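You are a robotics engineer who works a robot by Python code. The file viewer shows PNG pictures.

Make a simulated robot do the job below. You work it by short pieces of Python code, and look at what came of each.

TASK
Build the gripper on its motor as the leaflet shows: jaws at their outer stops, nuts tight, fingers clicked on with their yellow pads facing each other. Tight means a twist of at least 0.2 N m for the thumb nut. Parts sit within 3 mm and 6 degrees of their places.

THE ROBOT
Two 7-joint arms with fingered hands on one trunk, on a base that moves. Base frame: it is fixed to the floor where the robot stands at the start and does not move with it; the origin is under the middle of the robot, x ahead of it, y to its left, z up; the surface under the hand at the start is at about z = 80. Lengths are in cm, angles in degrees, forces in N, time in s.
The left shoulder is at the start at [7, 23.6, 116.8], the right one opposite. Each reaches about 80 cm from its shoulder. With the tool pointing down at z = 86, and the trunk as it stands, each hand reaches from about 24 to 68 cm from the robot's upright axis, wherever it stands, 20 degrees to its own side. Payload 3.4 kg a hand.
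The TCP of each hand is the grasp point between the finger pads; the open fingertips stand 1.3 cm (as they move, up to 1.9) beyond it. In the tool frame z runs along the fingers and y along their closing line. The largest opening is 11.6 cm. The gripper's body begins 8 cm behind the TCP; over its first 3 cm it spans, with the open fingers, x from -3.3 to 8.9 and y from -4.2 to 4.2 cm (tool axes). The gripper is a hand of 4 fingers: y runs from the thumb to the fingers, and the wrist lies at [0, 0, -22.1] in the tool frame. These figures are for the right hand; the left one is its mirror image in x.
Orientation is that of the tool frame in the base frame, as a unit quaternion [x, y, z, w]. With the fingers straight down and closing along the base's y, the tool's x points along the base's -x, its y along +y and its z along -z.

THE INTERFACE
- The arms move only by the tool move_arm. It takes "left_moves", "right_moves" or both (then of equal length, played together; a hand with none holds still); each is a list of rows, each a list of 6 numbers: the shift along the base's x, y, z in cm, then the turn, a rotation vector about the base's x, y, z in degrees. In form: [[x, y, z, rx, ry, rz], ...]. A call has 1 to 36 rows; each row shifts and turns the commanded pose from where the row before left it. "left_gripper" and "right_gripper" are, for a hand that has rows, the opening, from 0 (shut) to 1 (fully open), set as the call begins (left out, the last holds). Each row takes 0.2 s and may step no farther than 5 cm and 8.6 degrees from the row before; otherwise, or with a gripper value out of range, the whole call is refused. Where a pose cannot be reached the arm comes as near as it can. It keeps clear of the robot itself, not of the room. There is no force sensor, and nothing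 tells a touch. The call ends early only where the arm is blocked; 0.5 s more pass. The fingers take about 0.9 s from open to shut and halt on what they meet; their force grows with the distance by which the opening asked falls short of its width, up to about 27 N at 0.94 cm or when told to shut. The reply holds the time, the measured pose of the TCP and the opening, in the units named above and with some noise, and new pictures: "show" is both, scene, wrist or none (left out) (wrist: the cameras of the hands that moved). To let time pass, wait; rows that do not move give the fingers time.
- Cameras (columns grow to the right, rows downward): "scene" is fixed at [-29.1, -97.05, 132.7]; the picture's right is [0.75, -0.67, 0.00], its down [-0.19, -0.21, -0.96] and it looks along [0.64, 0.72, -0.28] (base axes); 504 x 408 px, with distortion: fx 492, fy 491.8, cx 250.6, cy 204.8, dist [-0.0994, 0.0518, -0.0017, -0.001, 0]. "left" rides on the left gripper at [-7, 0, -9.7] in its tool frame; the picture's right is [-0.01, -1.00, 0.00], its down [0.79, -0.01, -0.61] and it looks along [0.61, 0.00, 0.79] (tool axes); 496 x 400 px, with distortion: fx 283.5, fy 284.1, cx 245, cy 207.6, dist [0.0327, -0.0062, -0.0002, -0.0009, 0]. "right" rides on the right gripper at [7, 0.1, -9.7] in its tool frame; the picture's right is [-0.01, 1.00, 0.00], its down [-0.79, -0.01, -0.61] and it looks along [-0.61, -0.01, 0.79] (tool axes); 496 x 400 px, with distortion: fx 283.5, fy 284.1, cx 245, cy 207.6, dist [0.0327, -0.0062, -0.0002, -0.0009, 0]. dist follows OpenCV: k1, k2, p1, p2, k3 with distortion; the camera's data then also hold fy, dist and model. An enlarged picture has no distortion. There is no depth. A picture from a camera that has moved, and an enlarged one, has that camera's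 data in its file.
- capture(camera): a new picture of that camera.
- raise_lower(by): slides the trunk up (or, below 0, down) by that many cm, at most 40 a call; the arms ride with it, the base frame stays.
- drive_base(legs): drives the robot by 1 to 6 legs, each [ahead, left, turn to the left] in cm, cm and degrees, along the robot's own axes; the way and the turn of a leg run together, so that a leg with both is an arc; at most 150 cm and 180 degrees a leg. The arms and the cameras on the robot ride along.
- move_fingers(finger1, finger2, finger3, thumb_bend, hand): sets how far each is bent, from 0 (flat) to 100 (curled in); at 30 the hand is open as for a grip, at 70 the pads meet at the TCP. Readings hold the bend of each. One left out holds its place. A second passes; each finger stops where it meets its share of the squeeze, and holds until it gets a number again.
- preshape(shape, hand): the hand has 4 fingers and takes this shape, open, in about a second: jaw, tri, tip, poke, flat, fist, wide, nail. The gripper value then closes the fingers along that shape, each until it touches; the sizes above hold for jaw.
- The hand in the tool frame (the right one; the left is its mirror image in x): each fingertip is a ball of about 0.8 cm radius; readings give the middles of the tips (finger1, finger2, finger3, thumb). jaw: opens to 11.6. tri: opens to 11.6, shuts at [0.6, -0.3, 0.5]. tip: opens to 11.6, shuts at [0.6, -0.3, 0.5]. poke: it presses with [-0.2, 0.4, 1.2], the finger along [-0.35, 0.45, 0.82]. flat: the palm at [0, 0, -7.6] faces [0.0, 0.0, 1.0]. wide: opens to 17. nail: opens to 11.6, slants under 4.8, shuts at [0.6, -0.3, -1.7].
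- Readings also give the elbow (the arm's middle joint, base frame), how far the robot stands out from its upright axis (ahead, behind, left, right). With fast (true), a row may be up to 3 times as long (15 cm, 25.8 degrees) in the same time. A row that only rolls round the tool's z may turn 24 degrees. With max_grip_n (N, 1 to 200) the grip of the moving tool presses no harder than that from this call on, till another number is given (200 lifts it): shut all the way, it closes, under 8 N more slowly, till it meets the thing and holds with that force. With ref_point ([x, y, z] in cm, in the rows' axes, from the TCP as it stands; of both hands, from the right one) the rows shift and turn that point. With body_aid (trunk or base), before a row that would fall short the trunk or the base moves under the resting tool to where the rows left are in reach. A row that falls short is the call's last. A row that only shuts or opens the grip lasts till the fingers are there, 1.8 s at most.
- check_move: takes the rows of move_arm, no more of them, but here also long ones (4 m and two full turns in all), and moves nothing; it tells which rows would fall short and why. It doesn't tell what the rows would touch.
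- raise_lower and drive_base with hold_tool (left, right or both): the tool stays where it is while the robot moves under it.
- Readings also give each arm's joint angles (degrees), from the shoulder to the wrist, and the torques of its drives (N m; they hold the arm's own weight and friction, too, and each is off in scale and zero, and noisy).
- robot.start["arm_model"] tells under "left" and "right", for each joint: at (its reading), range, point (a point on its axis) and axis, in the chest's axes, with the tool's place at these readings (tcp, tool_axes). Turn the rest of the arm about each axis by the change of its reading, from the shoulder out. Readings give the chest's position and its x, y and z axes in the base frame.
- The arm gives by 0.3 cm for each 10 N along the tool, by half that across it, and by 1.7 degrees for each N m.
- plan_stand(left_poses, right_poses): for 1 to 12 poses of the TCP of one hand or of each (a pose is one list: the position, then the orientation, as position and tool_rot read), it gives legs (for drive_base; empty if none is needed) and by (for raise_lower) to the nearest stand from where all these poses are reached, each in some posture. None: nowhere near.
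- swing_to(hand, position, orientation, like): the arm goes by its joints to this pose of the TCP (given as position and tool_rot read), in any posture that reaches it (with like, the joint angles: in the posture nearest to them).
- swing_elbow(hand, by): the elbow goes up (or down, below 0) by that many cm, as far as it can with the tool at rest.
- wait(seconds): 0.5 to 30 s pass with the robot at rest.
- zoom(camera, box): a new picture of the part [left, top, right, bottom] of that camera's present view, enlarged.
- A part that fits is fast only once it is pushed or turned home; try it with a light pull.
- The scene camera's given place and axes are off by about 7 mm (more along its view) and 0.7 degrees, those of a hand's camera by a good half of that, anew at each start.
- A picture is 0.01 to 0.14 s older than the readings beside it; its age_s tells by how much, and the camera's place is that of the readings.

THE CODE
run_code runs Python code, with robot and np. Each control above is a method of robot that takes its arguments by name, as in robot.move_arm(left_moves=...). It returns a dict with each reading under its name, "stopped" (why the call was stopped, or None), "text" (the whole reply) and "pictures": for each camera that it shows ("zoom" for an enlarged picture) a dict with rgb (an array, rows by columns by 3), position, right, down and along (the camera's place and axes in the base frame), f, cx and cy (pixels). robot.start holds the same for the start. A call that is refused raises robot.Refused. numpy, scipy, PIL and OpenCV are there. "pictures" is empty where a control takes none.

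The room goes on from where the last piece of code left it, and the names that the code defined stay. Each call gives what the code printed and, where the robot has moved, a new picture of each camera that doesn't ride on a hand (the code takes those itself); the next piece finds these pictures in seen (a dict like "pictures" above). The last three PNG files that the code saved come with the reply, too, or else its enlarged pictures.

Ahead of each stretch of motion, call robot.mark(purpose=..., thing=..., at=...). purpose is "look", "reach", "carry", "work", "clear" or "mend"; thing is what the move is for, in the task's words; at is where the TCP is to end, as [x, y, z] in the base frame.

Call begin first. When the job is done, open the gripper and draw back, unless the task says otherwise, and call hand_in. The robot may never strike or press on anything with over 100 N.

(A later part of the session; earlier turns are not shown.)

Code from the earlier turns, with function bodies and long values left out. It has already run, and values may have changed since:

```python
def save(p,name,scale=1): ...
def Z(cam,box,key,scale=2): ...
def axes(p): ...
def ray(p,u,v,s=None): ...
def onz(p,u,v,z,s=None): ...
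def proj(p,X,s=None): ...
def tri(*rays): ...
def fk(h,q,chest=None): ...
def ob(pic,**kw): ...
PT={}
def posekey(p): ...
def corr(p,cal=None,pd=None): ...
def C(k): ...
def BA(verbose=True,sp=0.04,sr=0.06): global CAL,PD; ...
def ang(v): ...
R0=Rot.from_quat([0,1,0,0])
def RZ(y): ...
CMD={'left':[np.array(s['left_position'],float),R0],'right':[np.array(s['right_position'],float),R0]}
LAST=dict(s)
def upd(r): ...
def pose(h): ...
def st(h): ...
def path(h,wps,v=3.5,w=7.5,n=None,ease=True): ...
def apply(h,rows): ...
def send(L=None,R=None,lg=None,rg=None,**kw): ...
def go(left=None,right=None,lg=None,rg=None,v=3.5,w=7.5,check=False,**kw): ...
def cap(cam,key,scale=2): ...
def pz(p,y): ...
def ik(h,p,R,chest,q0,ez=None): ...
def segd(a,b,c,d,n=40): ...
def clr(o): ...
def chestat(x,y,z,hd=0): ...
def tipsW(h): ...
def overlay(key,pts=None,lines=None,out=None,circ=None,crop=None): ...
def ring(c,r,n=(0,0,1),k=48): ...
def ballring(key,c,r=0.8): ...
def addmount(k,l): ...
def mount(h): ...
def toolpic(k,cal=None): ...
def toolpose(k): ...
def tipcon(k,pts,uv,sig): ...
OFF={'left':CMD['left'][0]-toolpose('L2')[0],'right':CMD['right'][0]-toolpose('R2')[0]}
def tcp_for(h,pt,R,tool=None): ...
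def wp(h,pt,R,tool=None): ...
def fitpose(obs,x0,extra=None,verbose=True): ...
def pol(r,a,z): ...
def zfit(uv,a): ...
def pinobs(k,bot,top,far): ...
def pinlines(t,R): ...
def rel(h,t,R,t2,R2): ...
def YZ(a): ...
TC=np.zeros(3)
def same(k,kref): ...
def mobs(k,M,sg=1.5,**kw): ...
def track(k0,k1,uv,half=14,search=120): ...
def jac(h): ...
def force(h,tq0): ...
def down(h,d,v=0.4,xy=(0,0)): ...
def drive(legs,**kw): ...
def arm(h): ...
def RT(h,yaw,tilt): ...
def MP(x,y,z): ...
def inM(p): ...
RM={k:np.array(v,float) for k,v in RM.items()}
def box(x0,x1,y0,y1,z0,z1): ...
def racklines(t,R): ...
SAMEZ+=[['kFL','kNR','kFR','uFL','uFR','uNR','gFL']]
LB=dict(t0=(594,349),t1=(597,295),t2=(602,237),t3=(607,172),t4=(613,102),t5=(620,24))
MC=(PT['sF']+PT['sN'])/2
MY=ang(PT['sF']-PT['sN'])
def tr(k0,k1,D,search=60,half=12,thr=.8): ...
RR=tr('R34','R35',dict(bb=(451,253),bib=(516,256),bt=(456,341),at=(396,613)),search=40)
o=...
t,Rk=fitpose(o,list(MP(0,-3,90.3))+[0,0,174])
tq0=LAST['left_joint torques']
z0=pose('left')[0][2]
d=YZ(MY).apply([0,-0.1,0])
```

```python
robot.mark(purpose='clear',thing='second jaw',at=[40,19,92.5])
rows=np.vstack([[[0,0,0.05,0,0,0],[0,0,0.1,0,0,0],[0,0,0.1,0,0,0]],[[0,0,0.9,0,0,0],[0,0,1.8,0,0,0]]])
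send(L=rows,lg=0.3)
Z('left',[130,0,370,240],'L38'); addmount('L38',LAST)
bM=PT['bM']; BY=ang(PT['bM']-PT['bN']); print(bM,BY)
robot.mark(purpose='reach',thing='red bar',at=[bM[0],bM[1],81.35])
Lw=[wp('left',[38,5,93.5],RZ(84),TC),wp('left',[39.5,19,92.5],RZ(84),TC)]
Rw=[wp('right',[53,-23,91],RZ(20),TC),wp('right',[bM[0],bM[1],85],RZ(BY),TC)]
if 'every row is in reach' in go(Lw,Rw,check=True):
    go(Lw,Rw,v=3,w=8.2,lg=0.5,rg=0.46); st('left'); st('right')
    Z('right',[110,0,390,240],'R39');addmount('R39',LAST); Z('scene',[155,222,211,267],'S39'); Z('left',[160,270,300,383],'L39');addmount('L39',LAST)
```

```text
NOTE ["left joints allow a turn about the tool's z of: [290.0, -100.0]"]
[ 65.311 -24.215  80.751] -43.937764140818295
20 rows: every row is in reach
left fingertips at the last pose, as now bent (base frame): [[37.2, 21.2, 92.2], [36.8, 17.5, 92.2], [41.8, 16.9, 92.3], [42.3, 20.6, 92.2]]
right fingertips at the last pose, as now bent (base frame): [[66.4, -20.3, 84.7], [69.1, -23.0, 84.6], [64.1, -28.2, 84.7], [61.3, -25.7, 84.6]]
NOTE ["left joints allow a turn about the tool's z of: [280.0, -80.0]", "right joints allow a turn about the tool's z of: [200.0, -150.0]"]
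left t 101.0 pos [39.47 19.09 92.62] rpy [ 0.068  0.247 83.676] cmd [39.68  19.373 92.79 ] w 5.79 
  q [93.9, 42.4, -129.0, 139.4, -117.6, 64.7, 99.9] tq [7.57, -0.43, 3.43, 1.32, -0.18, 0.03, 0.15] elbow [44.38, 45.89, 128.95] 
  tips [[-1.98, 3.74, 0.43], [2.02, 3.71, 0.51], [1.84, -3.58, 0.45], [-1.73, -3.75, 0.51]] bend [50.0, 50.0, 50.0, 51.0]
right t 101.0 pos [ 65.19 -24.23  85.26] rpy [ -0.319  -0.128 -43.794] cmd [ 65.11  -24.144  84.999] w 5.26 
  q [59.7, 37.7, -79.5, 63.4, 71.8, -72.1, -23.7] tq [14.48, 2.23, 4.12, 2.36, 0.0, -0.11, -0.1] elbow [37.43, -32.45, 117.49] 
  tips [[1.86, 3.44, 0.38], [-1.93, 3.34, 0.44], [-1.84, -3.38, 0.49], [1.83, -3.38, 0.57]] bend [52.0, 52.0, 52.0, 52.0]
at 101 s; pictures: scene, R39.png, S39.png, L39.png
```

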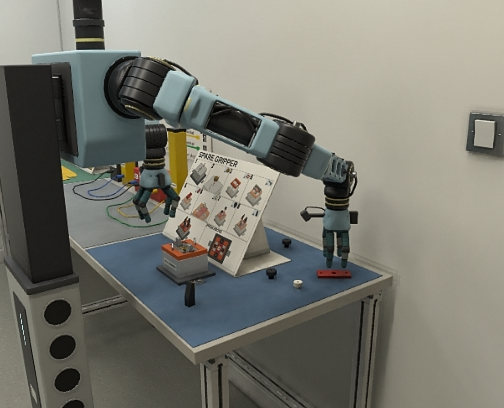

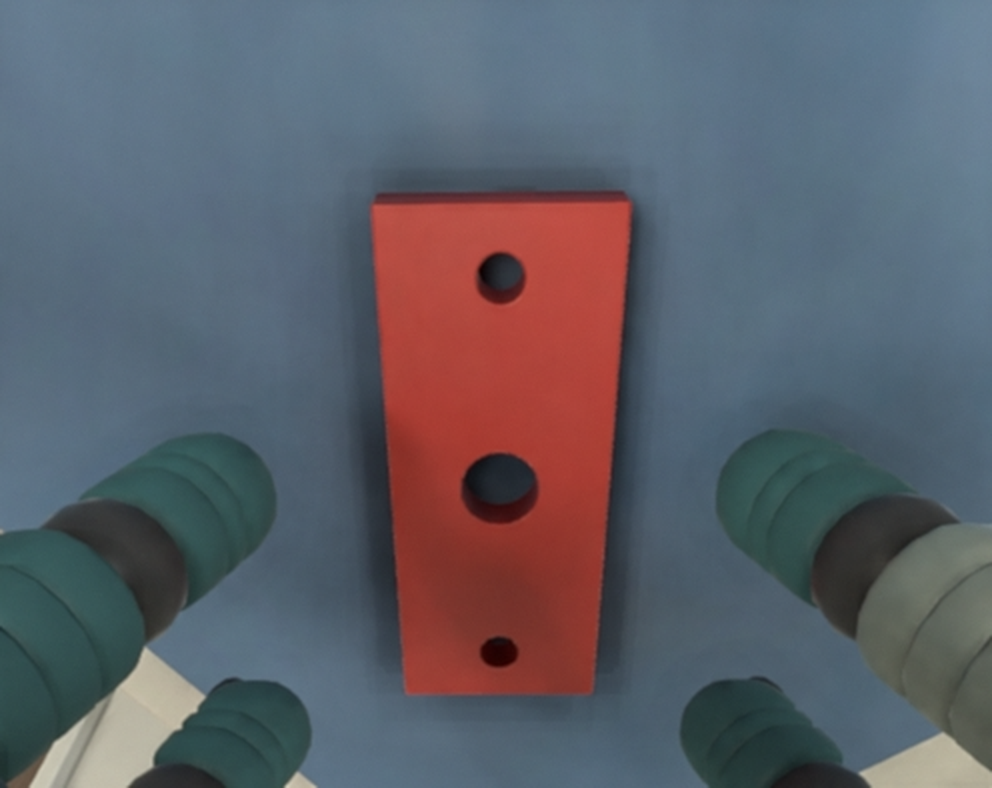

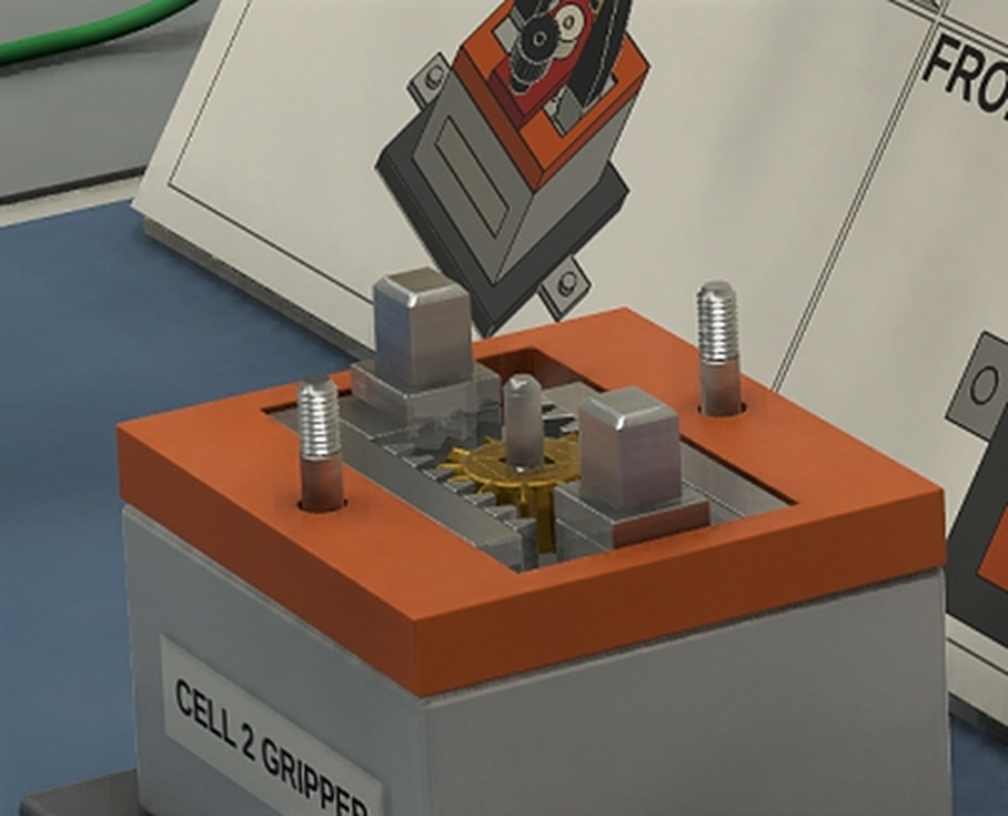

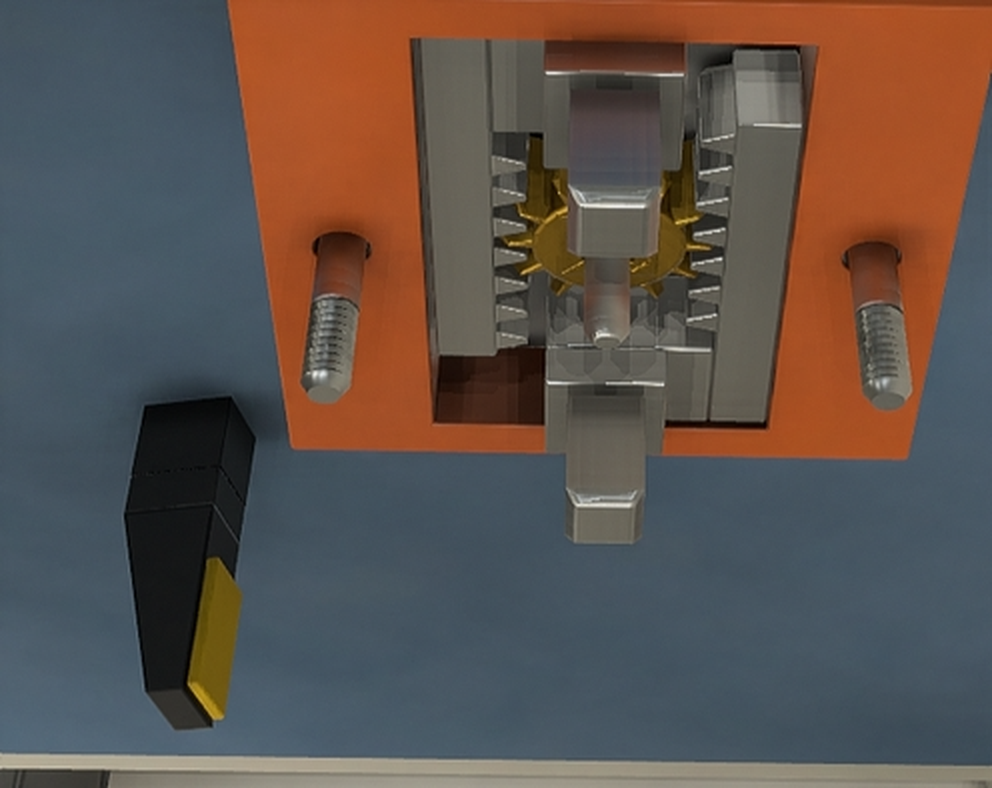

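```python
ob('R39',bM=(500,488),bN=(501,278),bF=(499,652),bc1=(371,206),bc2=(633,203),bc3=(592,694),bc4=(406,694))
ob('Rmid',bF=(186,688),bc1=(326,466,2),bc2=(437,549,2),bc3=(216,745),bc4=(108,672))
ob('L39',sN=(323,394,2),sF=(888,401,2),sh=(608,339,2),p1=(611,231,3),p2=(604,524,3),xNR=(291,448),xFR=(908,459),yNR=(432,422),yFR=(769,429),yNL=(410,38),yFL=(820,46))
ob('S39',sF=(717,287,2.5),sN=(317,380,2.5),sh=(520,379,2.5),p1=(421,279,3),p2=(628,400,3),xNR=(415,619),xFR=(943,490),yNL=(260,410),yFR=(797,503),yNR=(513,573),yFL=(534,347))
SAMEZ+=[['bM','bN','bF','bc1','bc2','bc3','bc4'],['xNR','xFR','yNR','yFR','yNL','yFL','gFL'],['p1','p2']]
BA(True,sp=.09,sr=.1)
for n in ['p1','p2','yNR','yFR','yNL','yFL']: print(n,inM(PT[n]))
bM=PT['bM']; BY=ang(PT['bF']-PT['bN'])
BM={n:YZ(BY).inv().apply(PT[n]-bM) for n in ['bM','bN','bF','bc1','bc2','bc3','bc4']}; print(bM,BY,BM)
o,d=ray(C('R39'),377,194); print('bottom',tri((o,d),(PT['bc1'],np.array([0,0,1.]))))
tp,tR=toolpose('R39'); print(tp,pose('right')[0],(tR*R0.inv()).as_euler('xyz',degrees=True)); OFF['right']=CMD['right'][0]-tp
tq0=LAST['right_joint torques']
go(right=[wp('right',[bM[0],bM[1],81.33],RZ(BY),TC)],v=1.2); st('right'); print(force('right',tq0))
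Z('right',[110,50,390,290],'R40');addmount('R40',LAST); Z('scene',[305,245,365,293],'S40')
```

```text
cost 79.8315240558878 n 886
scene [ 0.002 -0.237 -1.051  0.457  0.176  0.382] +- [0.168 0.158 0.162 0.064 0.073 0.056]
left [-0.012 -0.272  0.407 -0.015 -0.04  -0.528] +- [0.033 0.053 0.071 0.076 0.08  0.089]
right [-0.162  0.151 -0.117  0.12   0.06  -0.147] +- [0.041 0.053 0.07  0.074 0.089 0.077]
  big ('L18', 'nut2') [-0.217  3.216]
p1 [ 0.026  3.131 88.936]
p2 [ 0.009 -3.181 88.933]
yNR [-2.365 -4.012 87.11 ]
yFR [ 2.243 -4.078 87.115]
yNL [-2.254  4.059 87.112]
yFL [ 2.346  4.005 87.113]
[ 65.326 -24.221  80.735] -43.77287940635322 {'bM': array([0., 0., 0.]), 'bN': array([-3.299,  0.002,  0.   ]), 'bF': array([ 3.308,  0.002, -0.   ]), 'bc1': array([-4.254, -1.798, -0.001]), 'bc2': array([-4.269,  1.802, -0.003]), 'bc3': array([ 4.295,  1.792, -0.   ]), 'bc4': array([ 4.287, -1.781,  0.   ])}
bottom (array([ 61.013, -22.576,  79.885]), [0.002, 0.002])
[ 65.304 -24.302  85.269] [ 65.19 -24.23  85.26] [ -0.326  -0.022 -43.868]
NOTE ["right joints allow a turn about the tool's z of: [200.0, -140.0]"]
right t 102.5 pos [ 65.24 -24.31  81.3 ] rpy [ -0.319  -0.128 -43.794] cmd [ 65.132 -24.062  81.06 ] w 5.26 
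  q [56.6, 33.2, -79.5, 54.7, 71.2, -67.5, -27.3] tq [12.62, 2.66, 3.02, 1.53, -0.13, 0.0, -0.11] elbow [37.87, -30.7, 116.37] 
  tips [[1.86, 3.44, 0.38], [-1.9, 3.47, 0.38], [-1.84, -3.38, 0.49], [1.83, -3.38, 0.57]] bend [52.0, 52.0, 52.0, 52.0]
[-0.82   0.991  4.936]
at 103 s; pictures: scene, R40.png, S40.png
```

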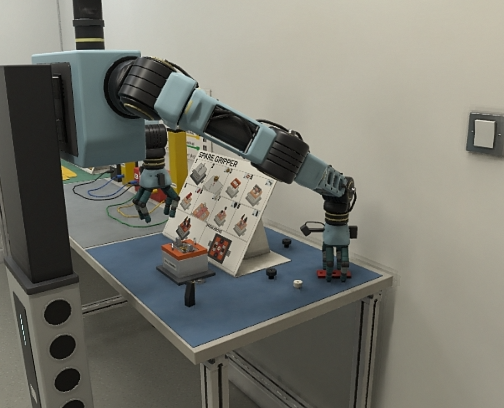

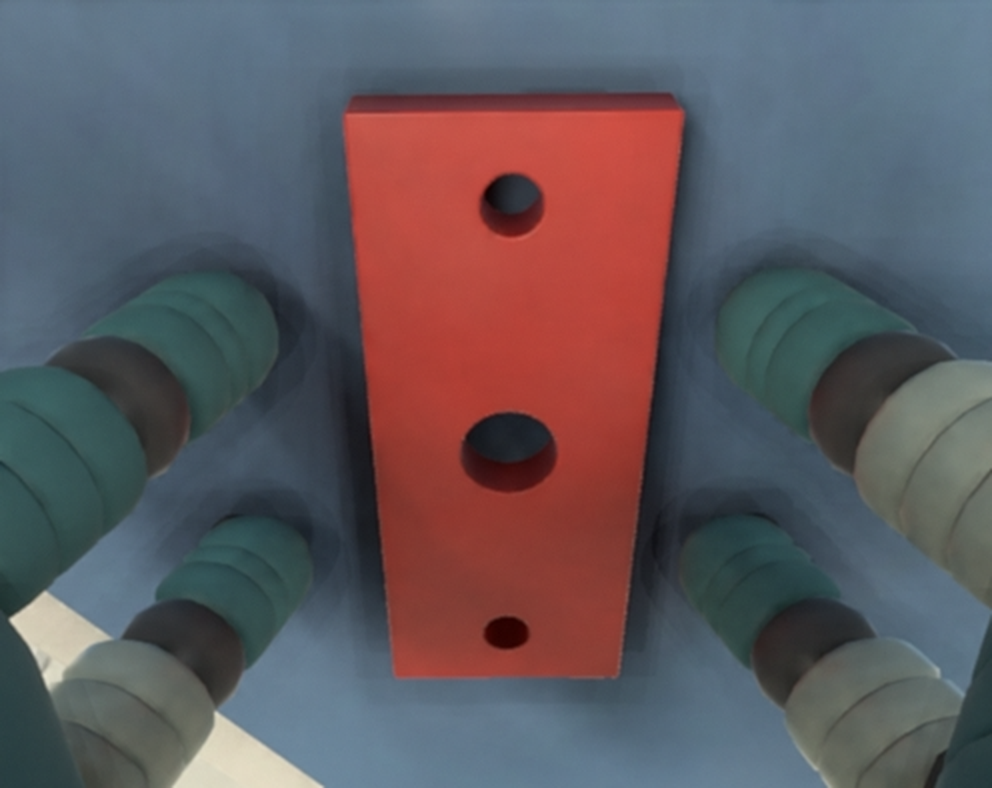

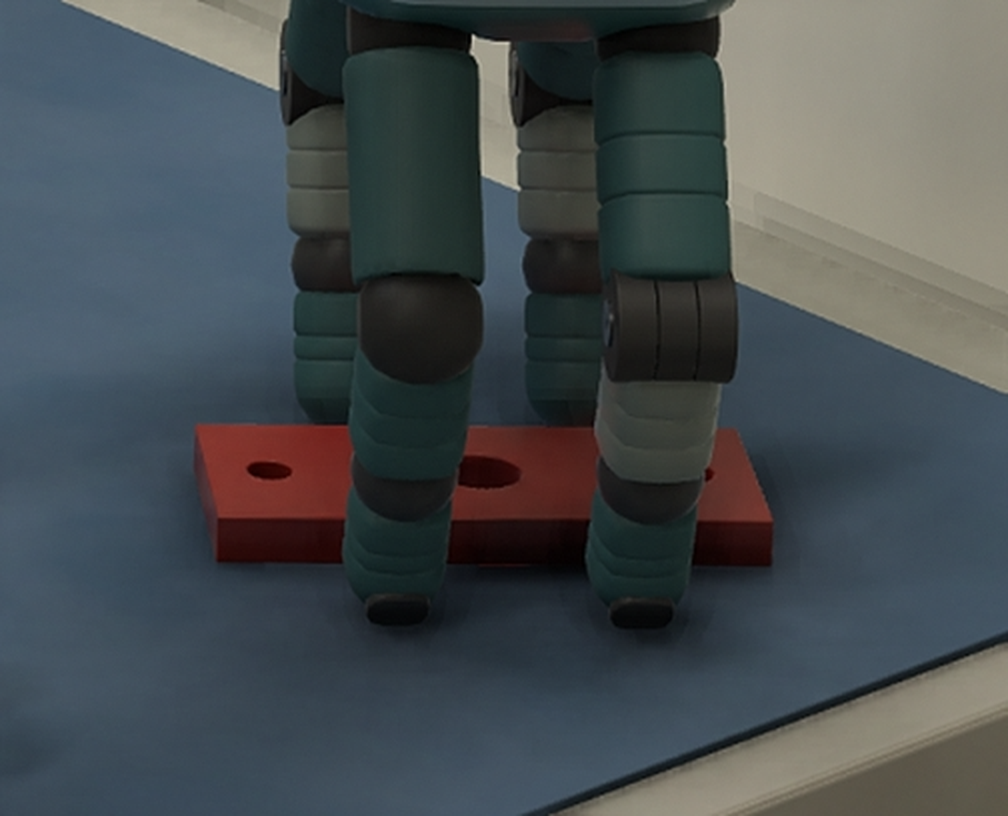

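```python
send(R=[[0]*6],rg=0.0,max_grip_n=16); print(LAST['right_fingertips'],LAST['right_gripper_width'])
robot.mark(purpose='carry',thing='red bar',at=[MC[0],MC[1],88.6])
c0,Rc=CMD['right']; go(right=[(c0+[0,0,2.5],Rc)],v=0.9); st('right')
Z('right',[110,50,390,290],'R41'); Z('scene',[305,240,365,288],'S41')
```

```text
NOTE ["right joints allow a turn about the tool's z of: [200.0, -140.0]"]
[[1.9, 2.35, 0.45], [-1.84, 2.35, 0.36], [-1.96, -2.19, 0.48], [1.97, -2.08, 0.36]] 3.11
NOTE ["right joints allow a turn about the tool's z of: [200.0, -140.0]"]
right t 105.7 pos [ 65.27 -24.25  83.59] rpy [ -0.319  -0.128 -43.794] cmd [ 65.132 -24.062  83.56 ] w 2.43 
  q [58.0, 35.7, -78.8, 59.9, 70.9, -70.5, -25.0] tq [14.52, 2.34, 4.13, 1.53, 0.07, -0.15, -0.14] elbow [37.56, -31.75, 117.11] 
  tips [[1.91, 1.79, 0.33], [-1.91, 1.66, 0.28], [-1.88, -1.59, 0.25], [1.84, -1.61, 0.3]] bend [64.0, 64.0, 65.0, 63.0]
at 106 s; pictures: scene, R41.png, S41.png
```

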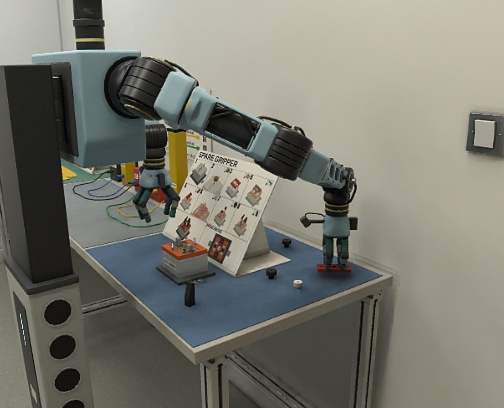

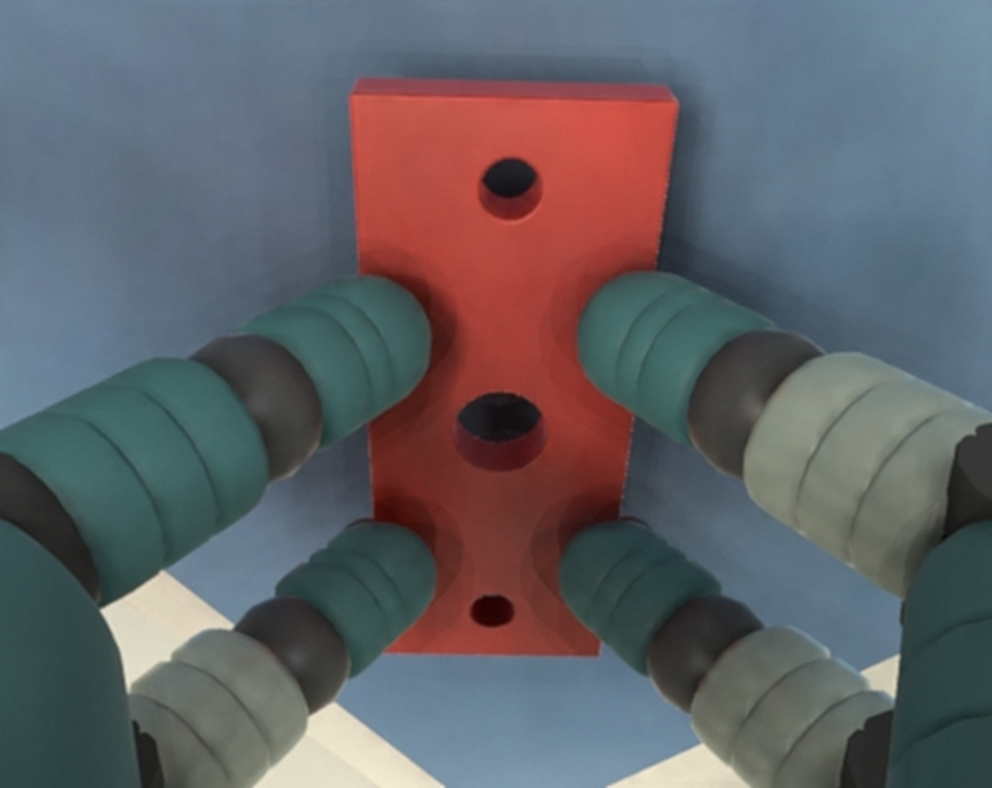

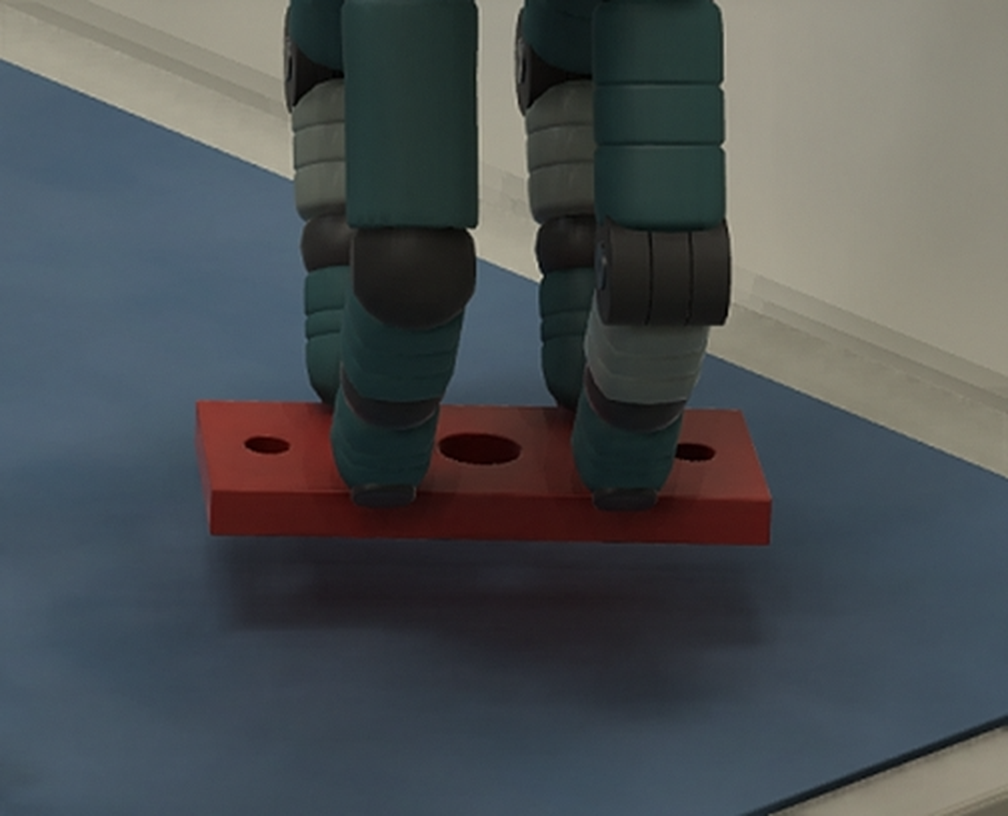

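```python
addmount('R41',LAST)
o=mobs('R41',BM,bN=(510,189),bM=(500,432),bF=(492,611),bc1=(350,95),bc2=(678,101),bc3=(598,657))+mobs('S41',BM,bN=(266,445),bM=(480,448),bc1=(210,491),bc4=(770,498),bc2=(197,402),bc3=(740,410))
t,Rb=fitpose(o,list(bM+[0,0,1.7])+[0,0,BY]); print(t-bM,(YZ(BY).inv()*Rb).as_euler('xyz',degrees=True))
h_=t[2]-bM[2]
robot.mark(purpose='mend',thing='red bar',at=(pose('right')[0]-[0,0,h_]).tolist())
go(right=[(CMD['right'][0]-[0,0,h_-0.02],CMD['right'][1])],v=0.7)
r=upd(robot.preshape(shape='nail',hand='right'))
send(R=[[0,0,0.3,0,0,0],[0,0,0.2,0,0,0],[0]*6,[0]*6],rg=4.6/11.6); st('right')
Z('right',[110,50,390,290],'R42'); addmount('R42',LAST); Z('scene',[300,240,370,296],'S42')
```

```text
rms 1.95 sd [0.012 0.01  0.012 0.443 0.242 0.141]
[0.096 0.088 1.759] [-0.338 -0.376 -1.872]
NOTE ["right joints allow a turn about the tool's z of: [200.0, -140.0]"]
NOTE ["right joints allow a turn about the tool's z of: [200.0, -140.0]"]
right t 109.1 pos [ 65.22 -24.27  82.23] rpy [ -0.319  -0.128 -43.794] cmd [ 65.132 -24.062  82.321] w 5.03 
  q [56.9, 34.2, -78.7, 57.0, 70.7, -69.0, -26.3] tq [14.08, 2.55, 3.59, 1.96, -0.02, -0.02, -0.15] elbow [37.77, -30.65, 116.58] 
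  tips [[1.81, 2.91, -1.18], [-1.92, 2.95, -1.2], [-1.94, -2.99, -1.08], [1.91, -2.92, -1.33]] bend [58.0, 58.0, 58.0, 48.0]
at 109 s; pictures: scene, R42.png, S42.png
```

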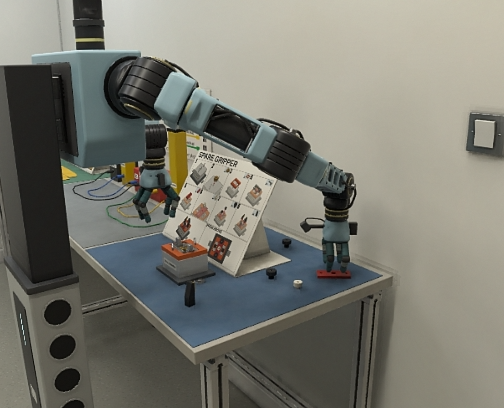

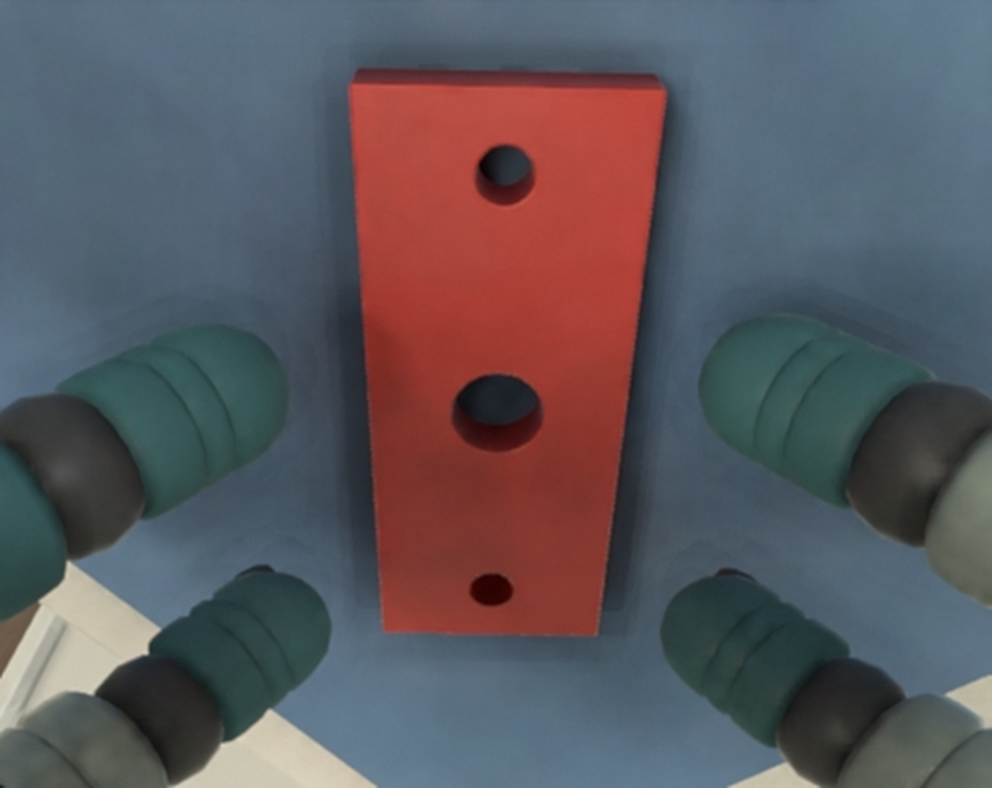

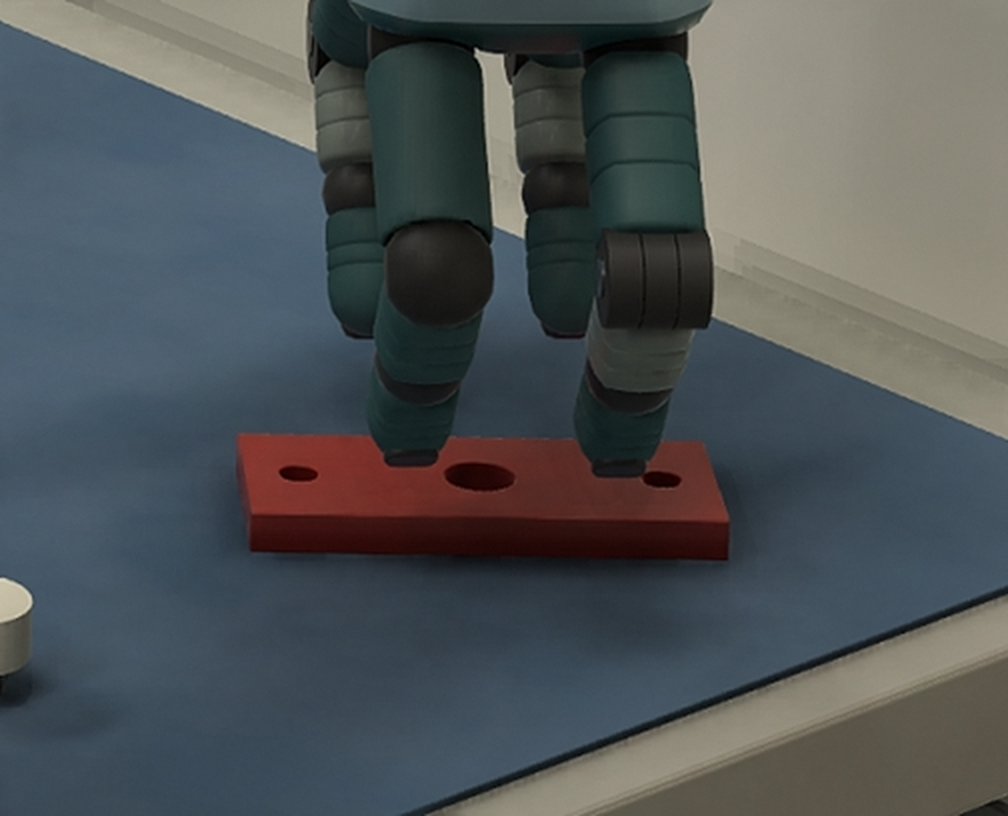

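```python
o=mobs('R42',BM,bN=(505,175),bM=(497,412),bF=(491,590),bc1=(349,84),bc2=(667,90),bc3=(597,636),bc4=(384,632))
t,Rb=fitpose(o,list(bM)+[0,0,BY]); print(t,(Rb).as_euler('xyz',degrees=True))
o=mobs('S42',BM,bN=(298,473),bM=(479,476),bF=(662,479),bc1=(250,515),bc4=(729,522),bc2=(238,434),bc3=(704,442))
t2,Rb2=fitpose(o,list(bM)+[0,0,BY],extra=lambda x:[(x[2]-bM[2])/.01,x[3]/.2,x[4]/.2]); print(t2,(Rb2).as_euler('xyz',degrees=True))
by=Rb.as_euler('xyz',degrees=True)[2]; b=(t+t2)/2
robot.mark(purpose='mend',thing='red bar',at=[b[0],b[1],81.15])
r=upd(robot.preshape(shape='jaw',hand='right'))
go(right=[wp('right',[b[0],b[1],83.6],RZ(by+30),TC),wp('right',[b[0],b[1],83.0],RZ(by+90),TC)],rg=0.86,w=8.3); st('right')
Z('right',[90,50,410,304],'R43'); addmount('R43',LAST)
```

```text
rms 0.33 sd [0.015 0.014 0.043 0.74  0.493 0.126]
[ 65.347 -24.284  80.716] [  0.277  -0.254 -45.304]
rms 0.67 sd [0.029 0.023 0.01  0.184 0.185 0.39 ]
[ 65.258 -24.216  80.736] [  0.034  -0.17  -45.719]
NOTE ["right joints allow a turn about the tool's z of: [290.0, -60.0]"]
right t 113.3 pos [ 65.38 -24.13  82.84] rpy [-0.15  -0.062 44.773] cmd [ 65.108 -24.092  82.73 ] w 10.02 
  q [60.5, 35.6, -84.8, 58.8, 75.0, -67.1, -113.5] tq [14.4, 2.07, 3.43, 1.4, -0.2, -0.02, -0.08] elbow [38.01, -31.7, 117.44] 
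  tips [[1.84, 5.78, 0.52], [-1.85, 5.65, 0.53], [-1.92, -5.84, 0.52], [1.91, -5.79, 0.53]] bend [36.0, 36.0, 36.0, 35.0]
at 113 s; pictures: scene, R43.png
```

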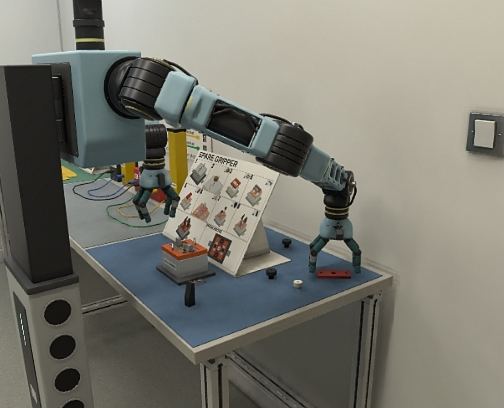

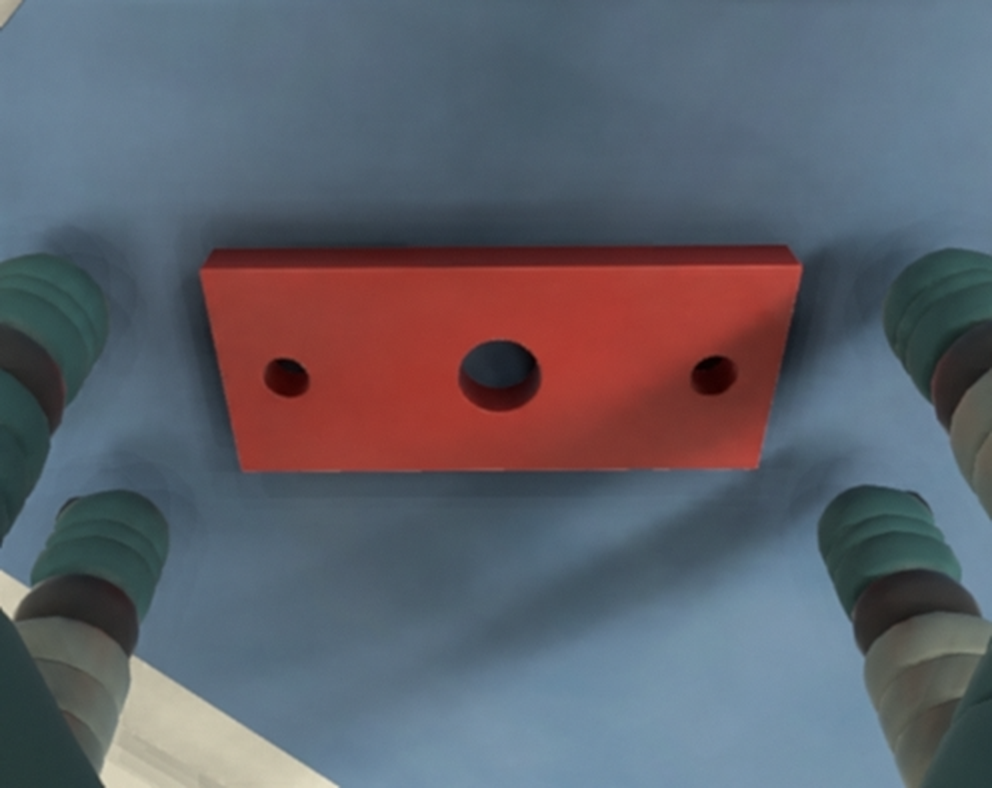

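```python
def intool(k,M,sg=1.5,x0=(0,0,2,180,0,0),**kw):
    q=toolpic(k); return fitpose([(q,M[n],np.array(uv,float),sg) for n,uv in kw.items()],x0)
x0=[0,0,2]+list(np.degrees((pose('right')[1].inv()*YZ(by)).as_rotvec()))
tt,Rt=intool('R43',BM,x0=x0,bN=(714,375),bM=(499,375),bF=(287,377),bc1=(803,264),bc2=(757,468),bc3=(243,471),bc4=(201,268))
Rw_=pose('right')[1]; print(tt,(Rw_*Rt).as_euler('xyz',degrees=True))
d=Rw_.apply(tt-[0,0,0.5+0.12]); print(d)   # tip middles 1.2 mm under the bar's top
dy=(Rw_*Rt).as_euler('xyz',degrees=True)[2]+90-(Rw_*R0.inv()).as_euler('xyz',degrees=True)[2]
tq0=LAST['right_joint torques']; c0,Rc=CMD['right']
go(right=[(c0+[d[0],d[1],d[2]*0.5],YZ(dy)*Rc),(c0+d,YZ(dy)*Rc)],v=0.6); st('right'); print(force('right',tq0))
Z('right',[90,50,410,304],'R44'); addmount('R44',LAST); Z('scene',[300,240,370,296],'S44')
```

```text
rms 0.47 sd [0.017 0.015 0.029 0.726 0.381 1.014]
[0.034 0.093 2.145] [ -0.311   0.084 -45.136]
[-0.086  0.04  -1.525]
NOTE ["right joints allow a turn about the tool's z of: [290.0, -50.0]"]
right t 114.6 pos [ 65.18 -24.07  81.4 ] rpy [ 0.     0.    44.667] cmd [ 65.023 -24.052  81.205] w 10.02 
  q [59.1, 33.7, -84.8, 55.5, 74.8, -65.4, -114.6] tq [13.42, 2.3, 3.68, 1.02, -0.11, 0.07, -0.18] elbow [38.29, -30.57, 116.86] 
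  tips [[1.84, 5.78, 0.52], [-1.85, 5.65, 0.53], [-1.92, -5.84, 0.52], [1.91, -5.79, 0.53]] bend [36.0, 36.0, 36.0, 35.0]
[-0.539  0.321  2.016]
at 115 s; pictures: scene, R44.png, S44.png
```

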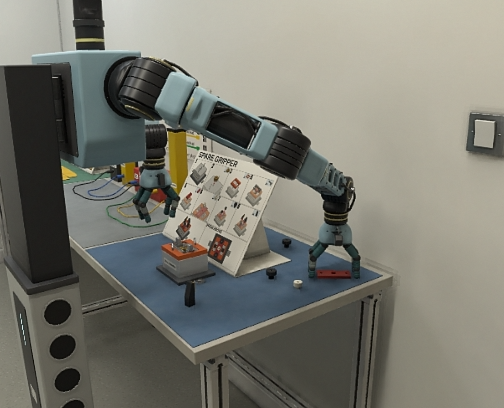

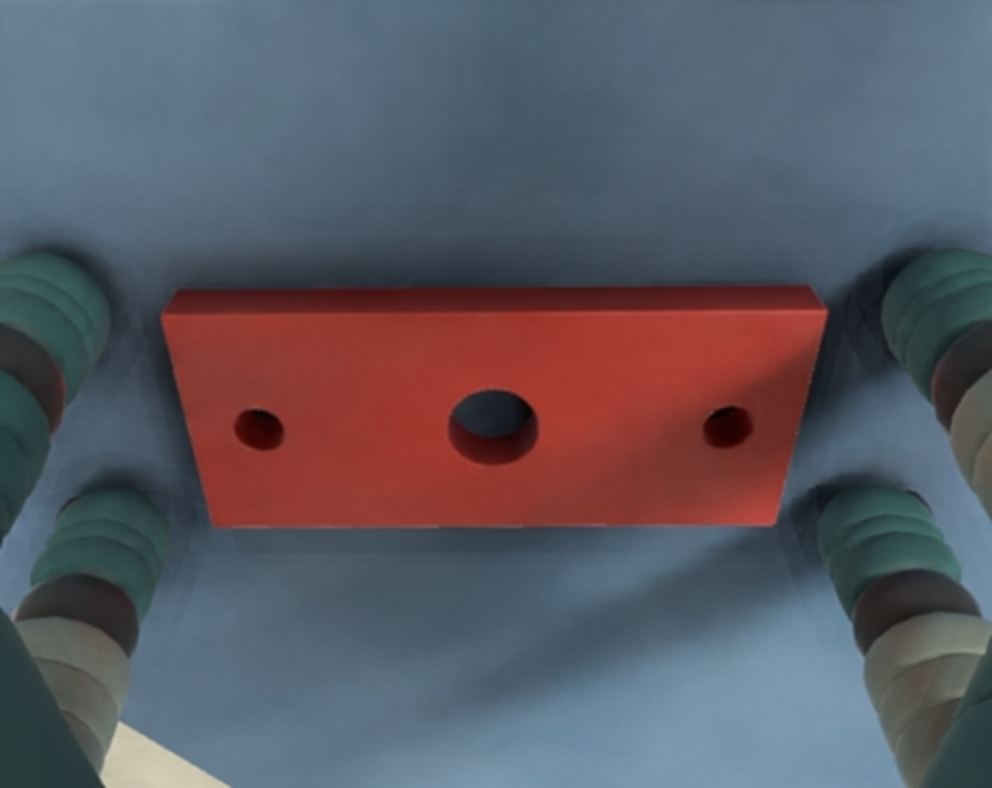

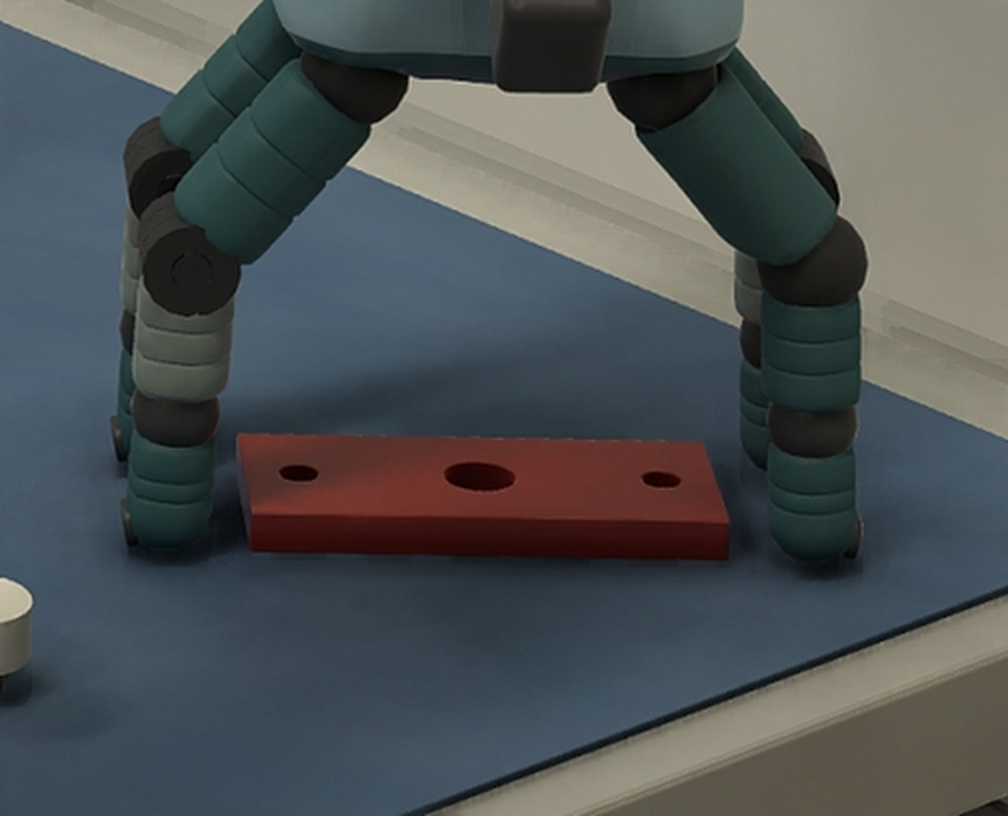

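```python
tt,Rt=intool('R44',BM,x0=x0,bN=(728,427),bM=(493,427),bF=(260,429),bc1=(827,310),bc2=(776,525),bc3=(213,527),bc4=(163,316)); print(tt)
d=pose('right')[1].apply(tt-[0,0,0.34]); print(d)
send(R=[[d[0],d[1],d[2]/2,0,0,0],[0,0,d[2]/2,0,0,0]]); print(force('right',tq0),pose('right')[0],LAST['right_fingertips'])
send(R=[[0]*6],rg=0.0,max_grip_n=10); print(LAST['right_fingertips'],LAST['right_gripper_width'])
robot.mark(purpose='carry',thing='red bar',at=[MC[0],MC[1],88.4])
c0,Rc=CMD['right']; go(right=[(c0+[0,0,2.2],Rc)],v=0.8); st('right')
Z('right',[90,50,410,304],'R45'); addmount('R45',LAST); Z('scene',[300,235,370,291],'S45')
```

```text
rms 0.67 sd [0.016 0.013 0.024 0.689 0.327 0.863]
[ 0.048 -0.033  0.647]
[-0.012 -0.057 -0.307]
NOTE ["right joints allow a turn about the tool's z of: [290.0, -50.0]"]
[0.001 0.794 5.542] [ 65.04 -24.21  81.18] [[1.84, 5.78, 0.52], [-1.86, 5.79, 0.4], [-1.92, -5.84, 0.52], [1.91, -5.79, 0.53]]
NOTE ["right joints allow a turn about the tool's z of: [290.0, -50.0]"]
[[1.87, 5.24, 0.34], [-1.86, 5.08, 0.48], [-1.88, -5.05, 0.44], [1.9, -5.05, 0.37]] 8.33
NOTE ["right joints allow a turn about the tool's z of: [290.0, -60.0]"]
right t 117.9 pos [ 64.91 -24.39  83.18] rpy [-0.15  -0.062 44.667] cmd [ 65.011 -24.109  83.098] w 7.96 
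  q [60.2, 36.8, -84.2, 60.7, 74.4, -67.6, -112.8] tq [14.35, 2.91, 4.2, 1.87, -0.02, -0.09, -0.09] elbow [37.75, -31.56, 117.66] 
  tips [[1.87, 4.77, 0.48], [-1.92, 4.84, 0.51], [-1.91, -4.76, 0.47], [1.96, -4.78, 0.49]] bend [42.0, 42.0, 42.0, 43.0]
at 118 s; pictures: scene, R45.png, S45.png
```

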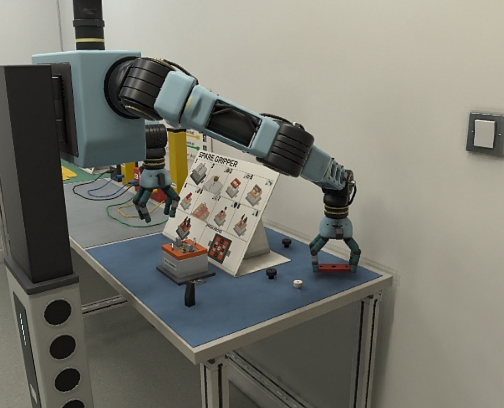

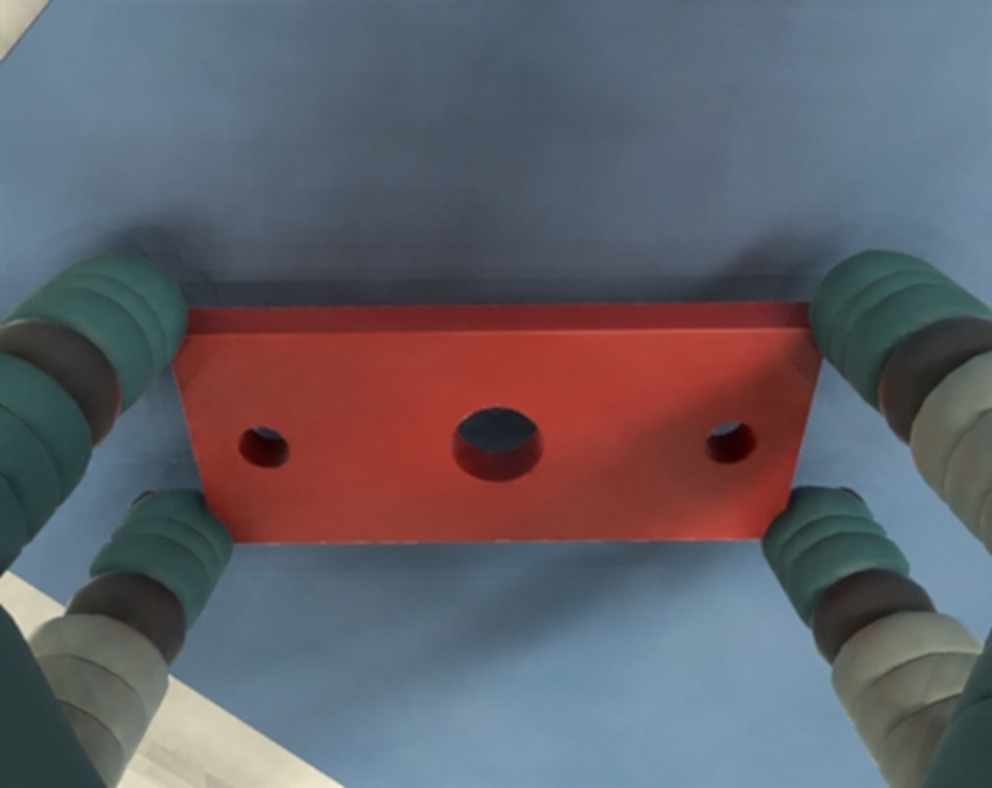

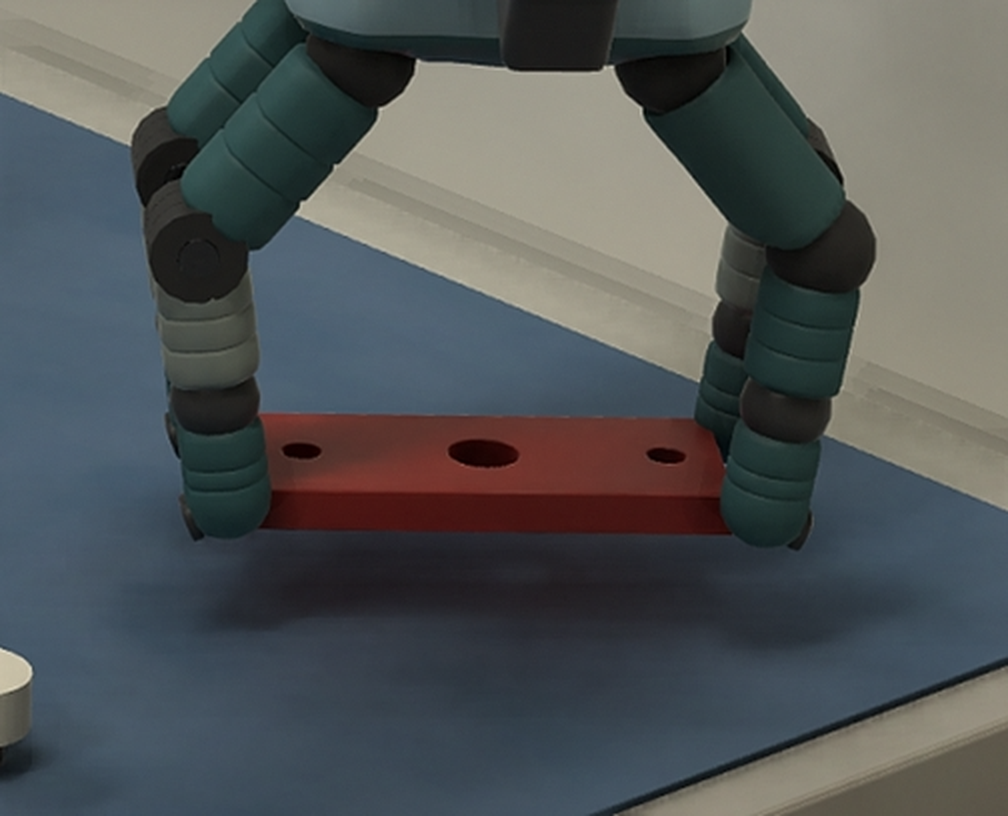

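```python
OFF['right']=np.array([0.0,0.15,-0.05])
Rw=[wp('right',[60,-24,88],RZ(55),TC),wp('right',[42,-15,92],RZ(80),TC),wp('right',[38.1,-3,91.6],RZ(MY+90),TC),wp('right',[MC[0],MC[1],91.0],RZ(MY+90),TC)]
if 'every row is in reach' in go(None,Rw,v=2.6,check=True):
    go(right=Rw,v=2.6); st('right')
    Z('right',[90,50,410,304],'R46'); addmount('R46',LAST); Z('scene',[155,216,215,264],'S46'); Z('left',[150,280,300,399],'L46'); same('L46','L39')
```

```text
20 rows: every row is in reach
right fingertips at the last pose, as now bent (base frame): [[33.1, 2.6, 90.5], [33.4, 6.4, 90.5], [43.1, 5.4, 90.5], [42.7, 1.6, 90.5]]
NOTE ["right joints allow a turn about the tool's z of: [280.0, -110.0]"]
right t 123.1 pos [38.04  4.15 90.89] rpy [-0.315 -0.179 84.   ] cmd [38.048  4.203 90.95 ] w 0.0 
  q [53.8, 24.0, -94.7, 123.0, 51.3, -92.0, -78.4] tq [8.21, -0.2, 3.62, 3.01, -0.1, 0.04, -0.14] elbow [38.45, -26.44, 113.97] 
  tips [[1.95, 0.49, 0.42], [-1.81, 0.67, 0.34], [-1.85, -0.37, 0.42], [1.83, -0.61, 0.4]] bend [72.0, 70.0, 72.0, 71.0]
at 123 s; pictures: scene, R46.png, S46.png, L46.png
```

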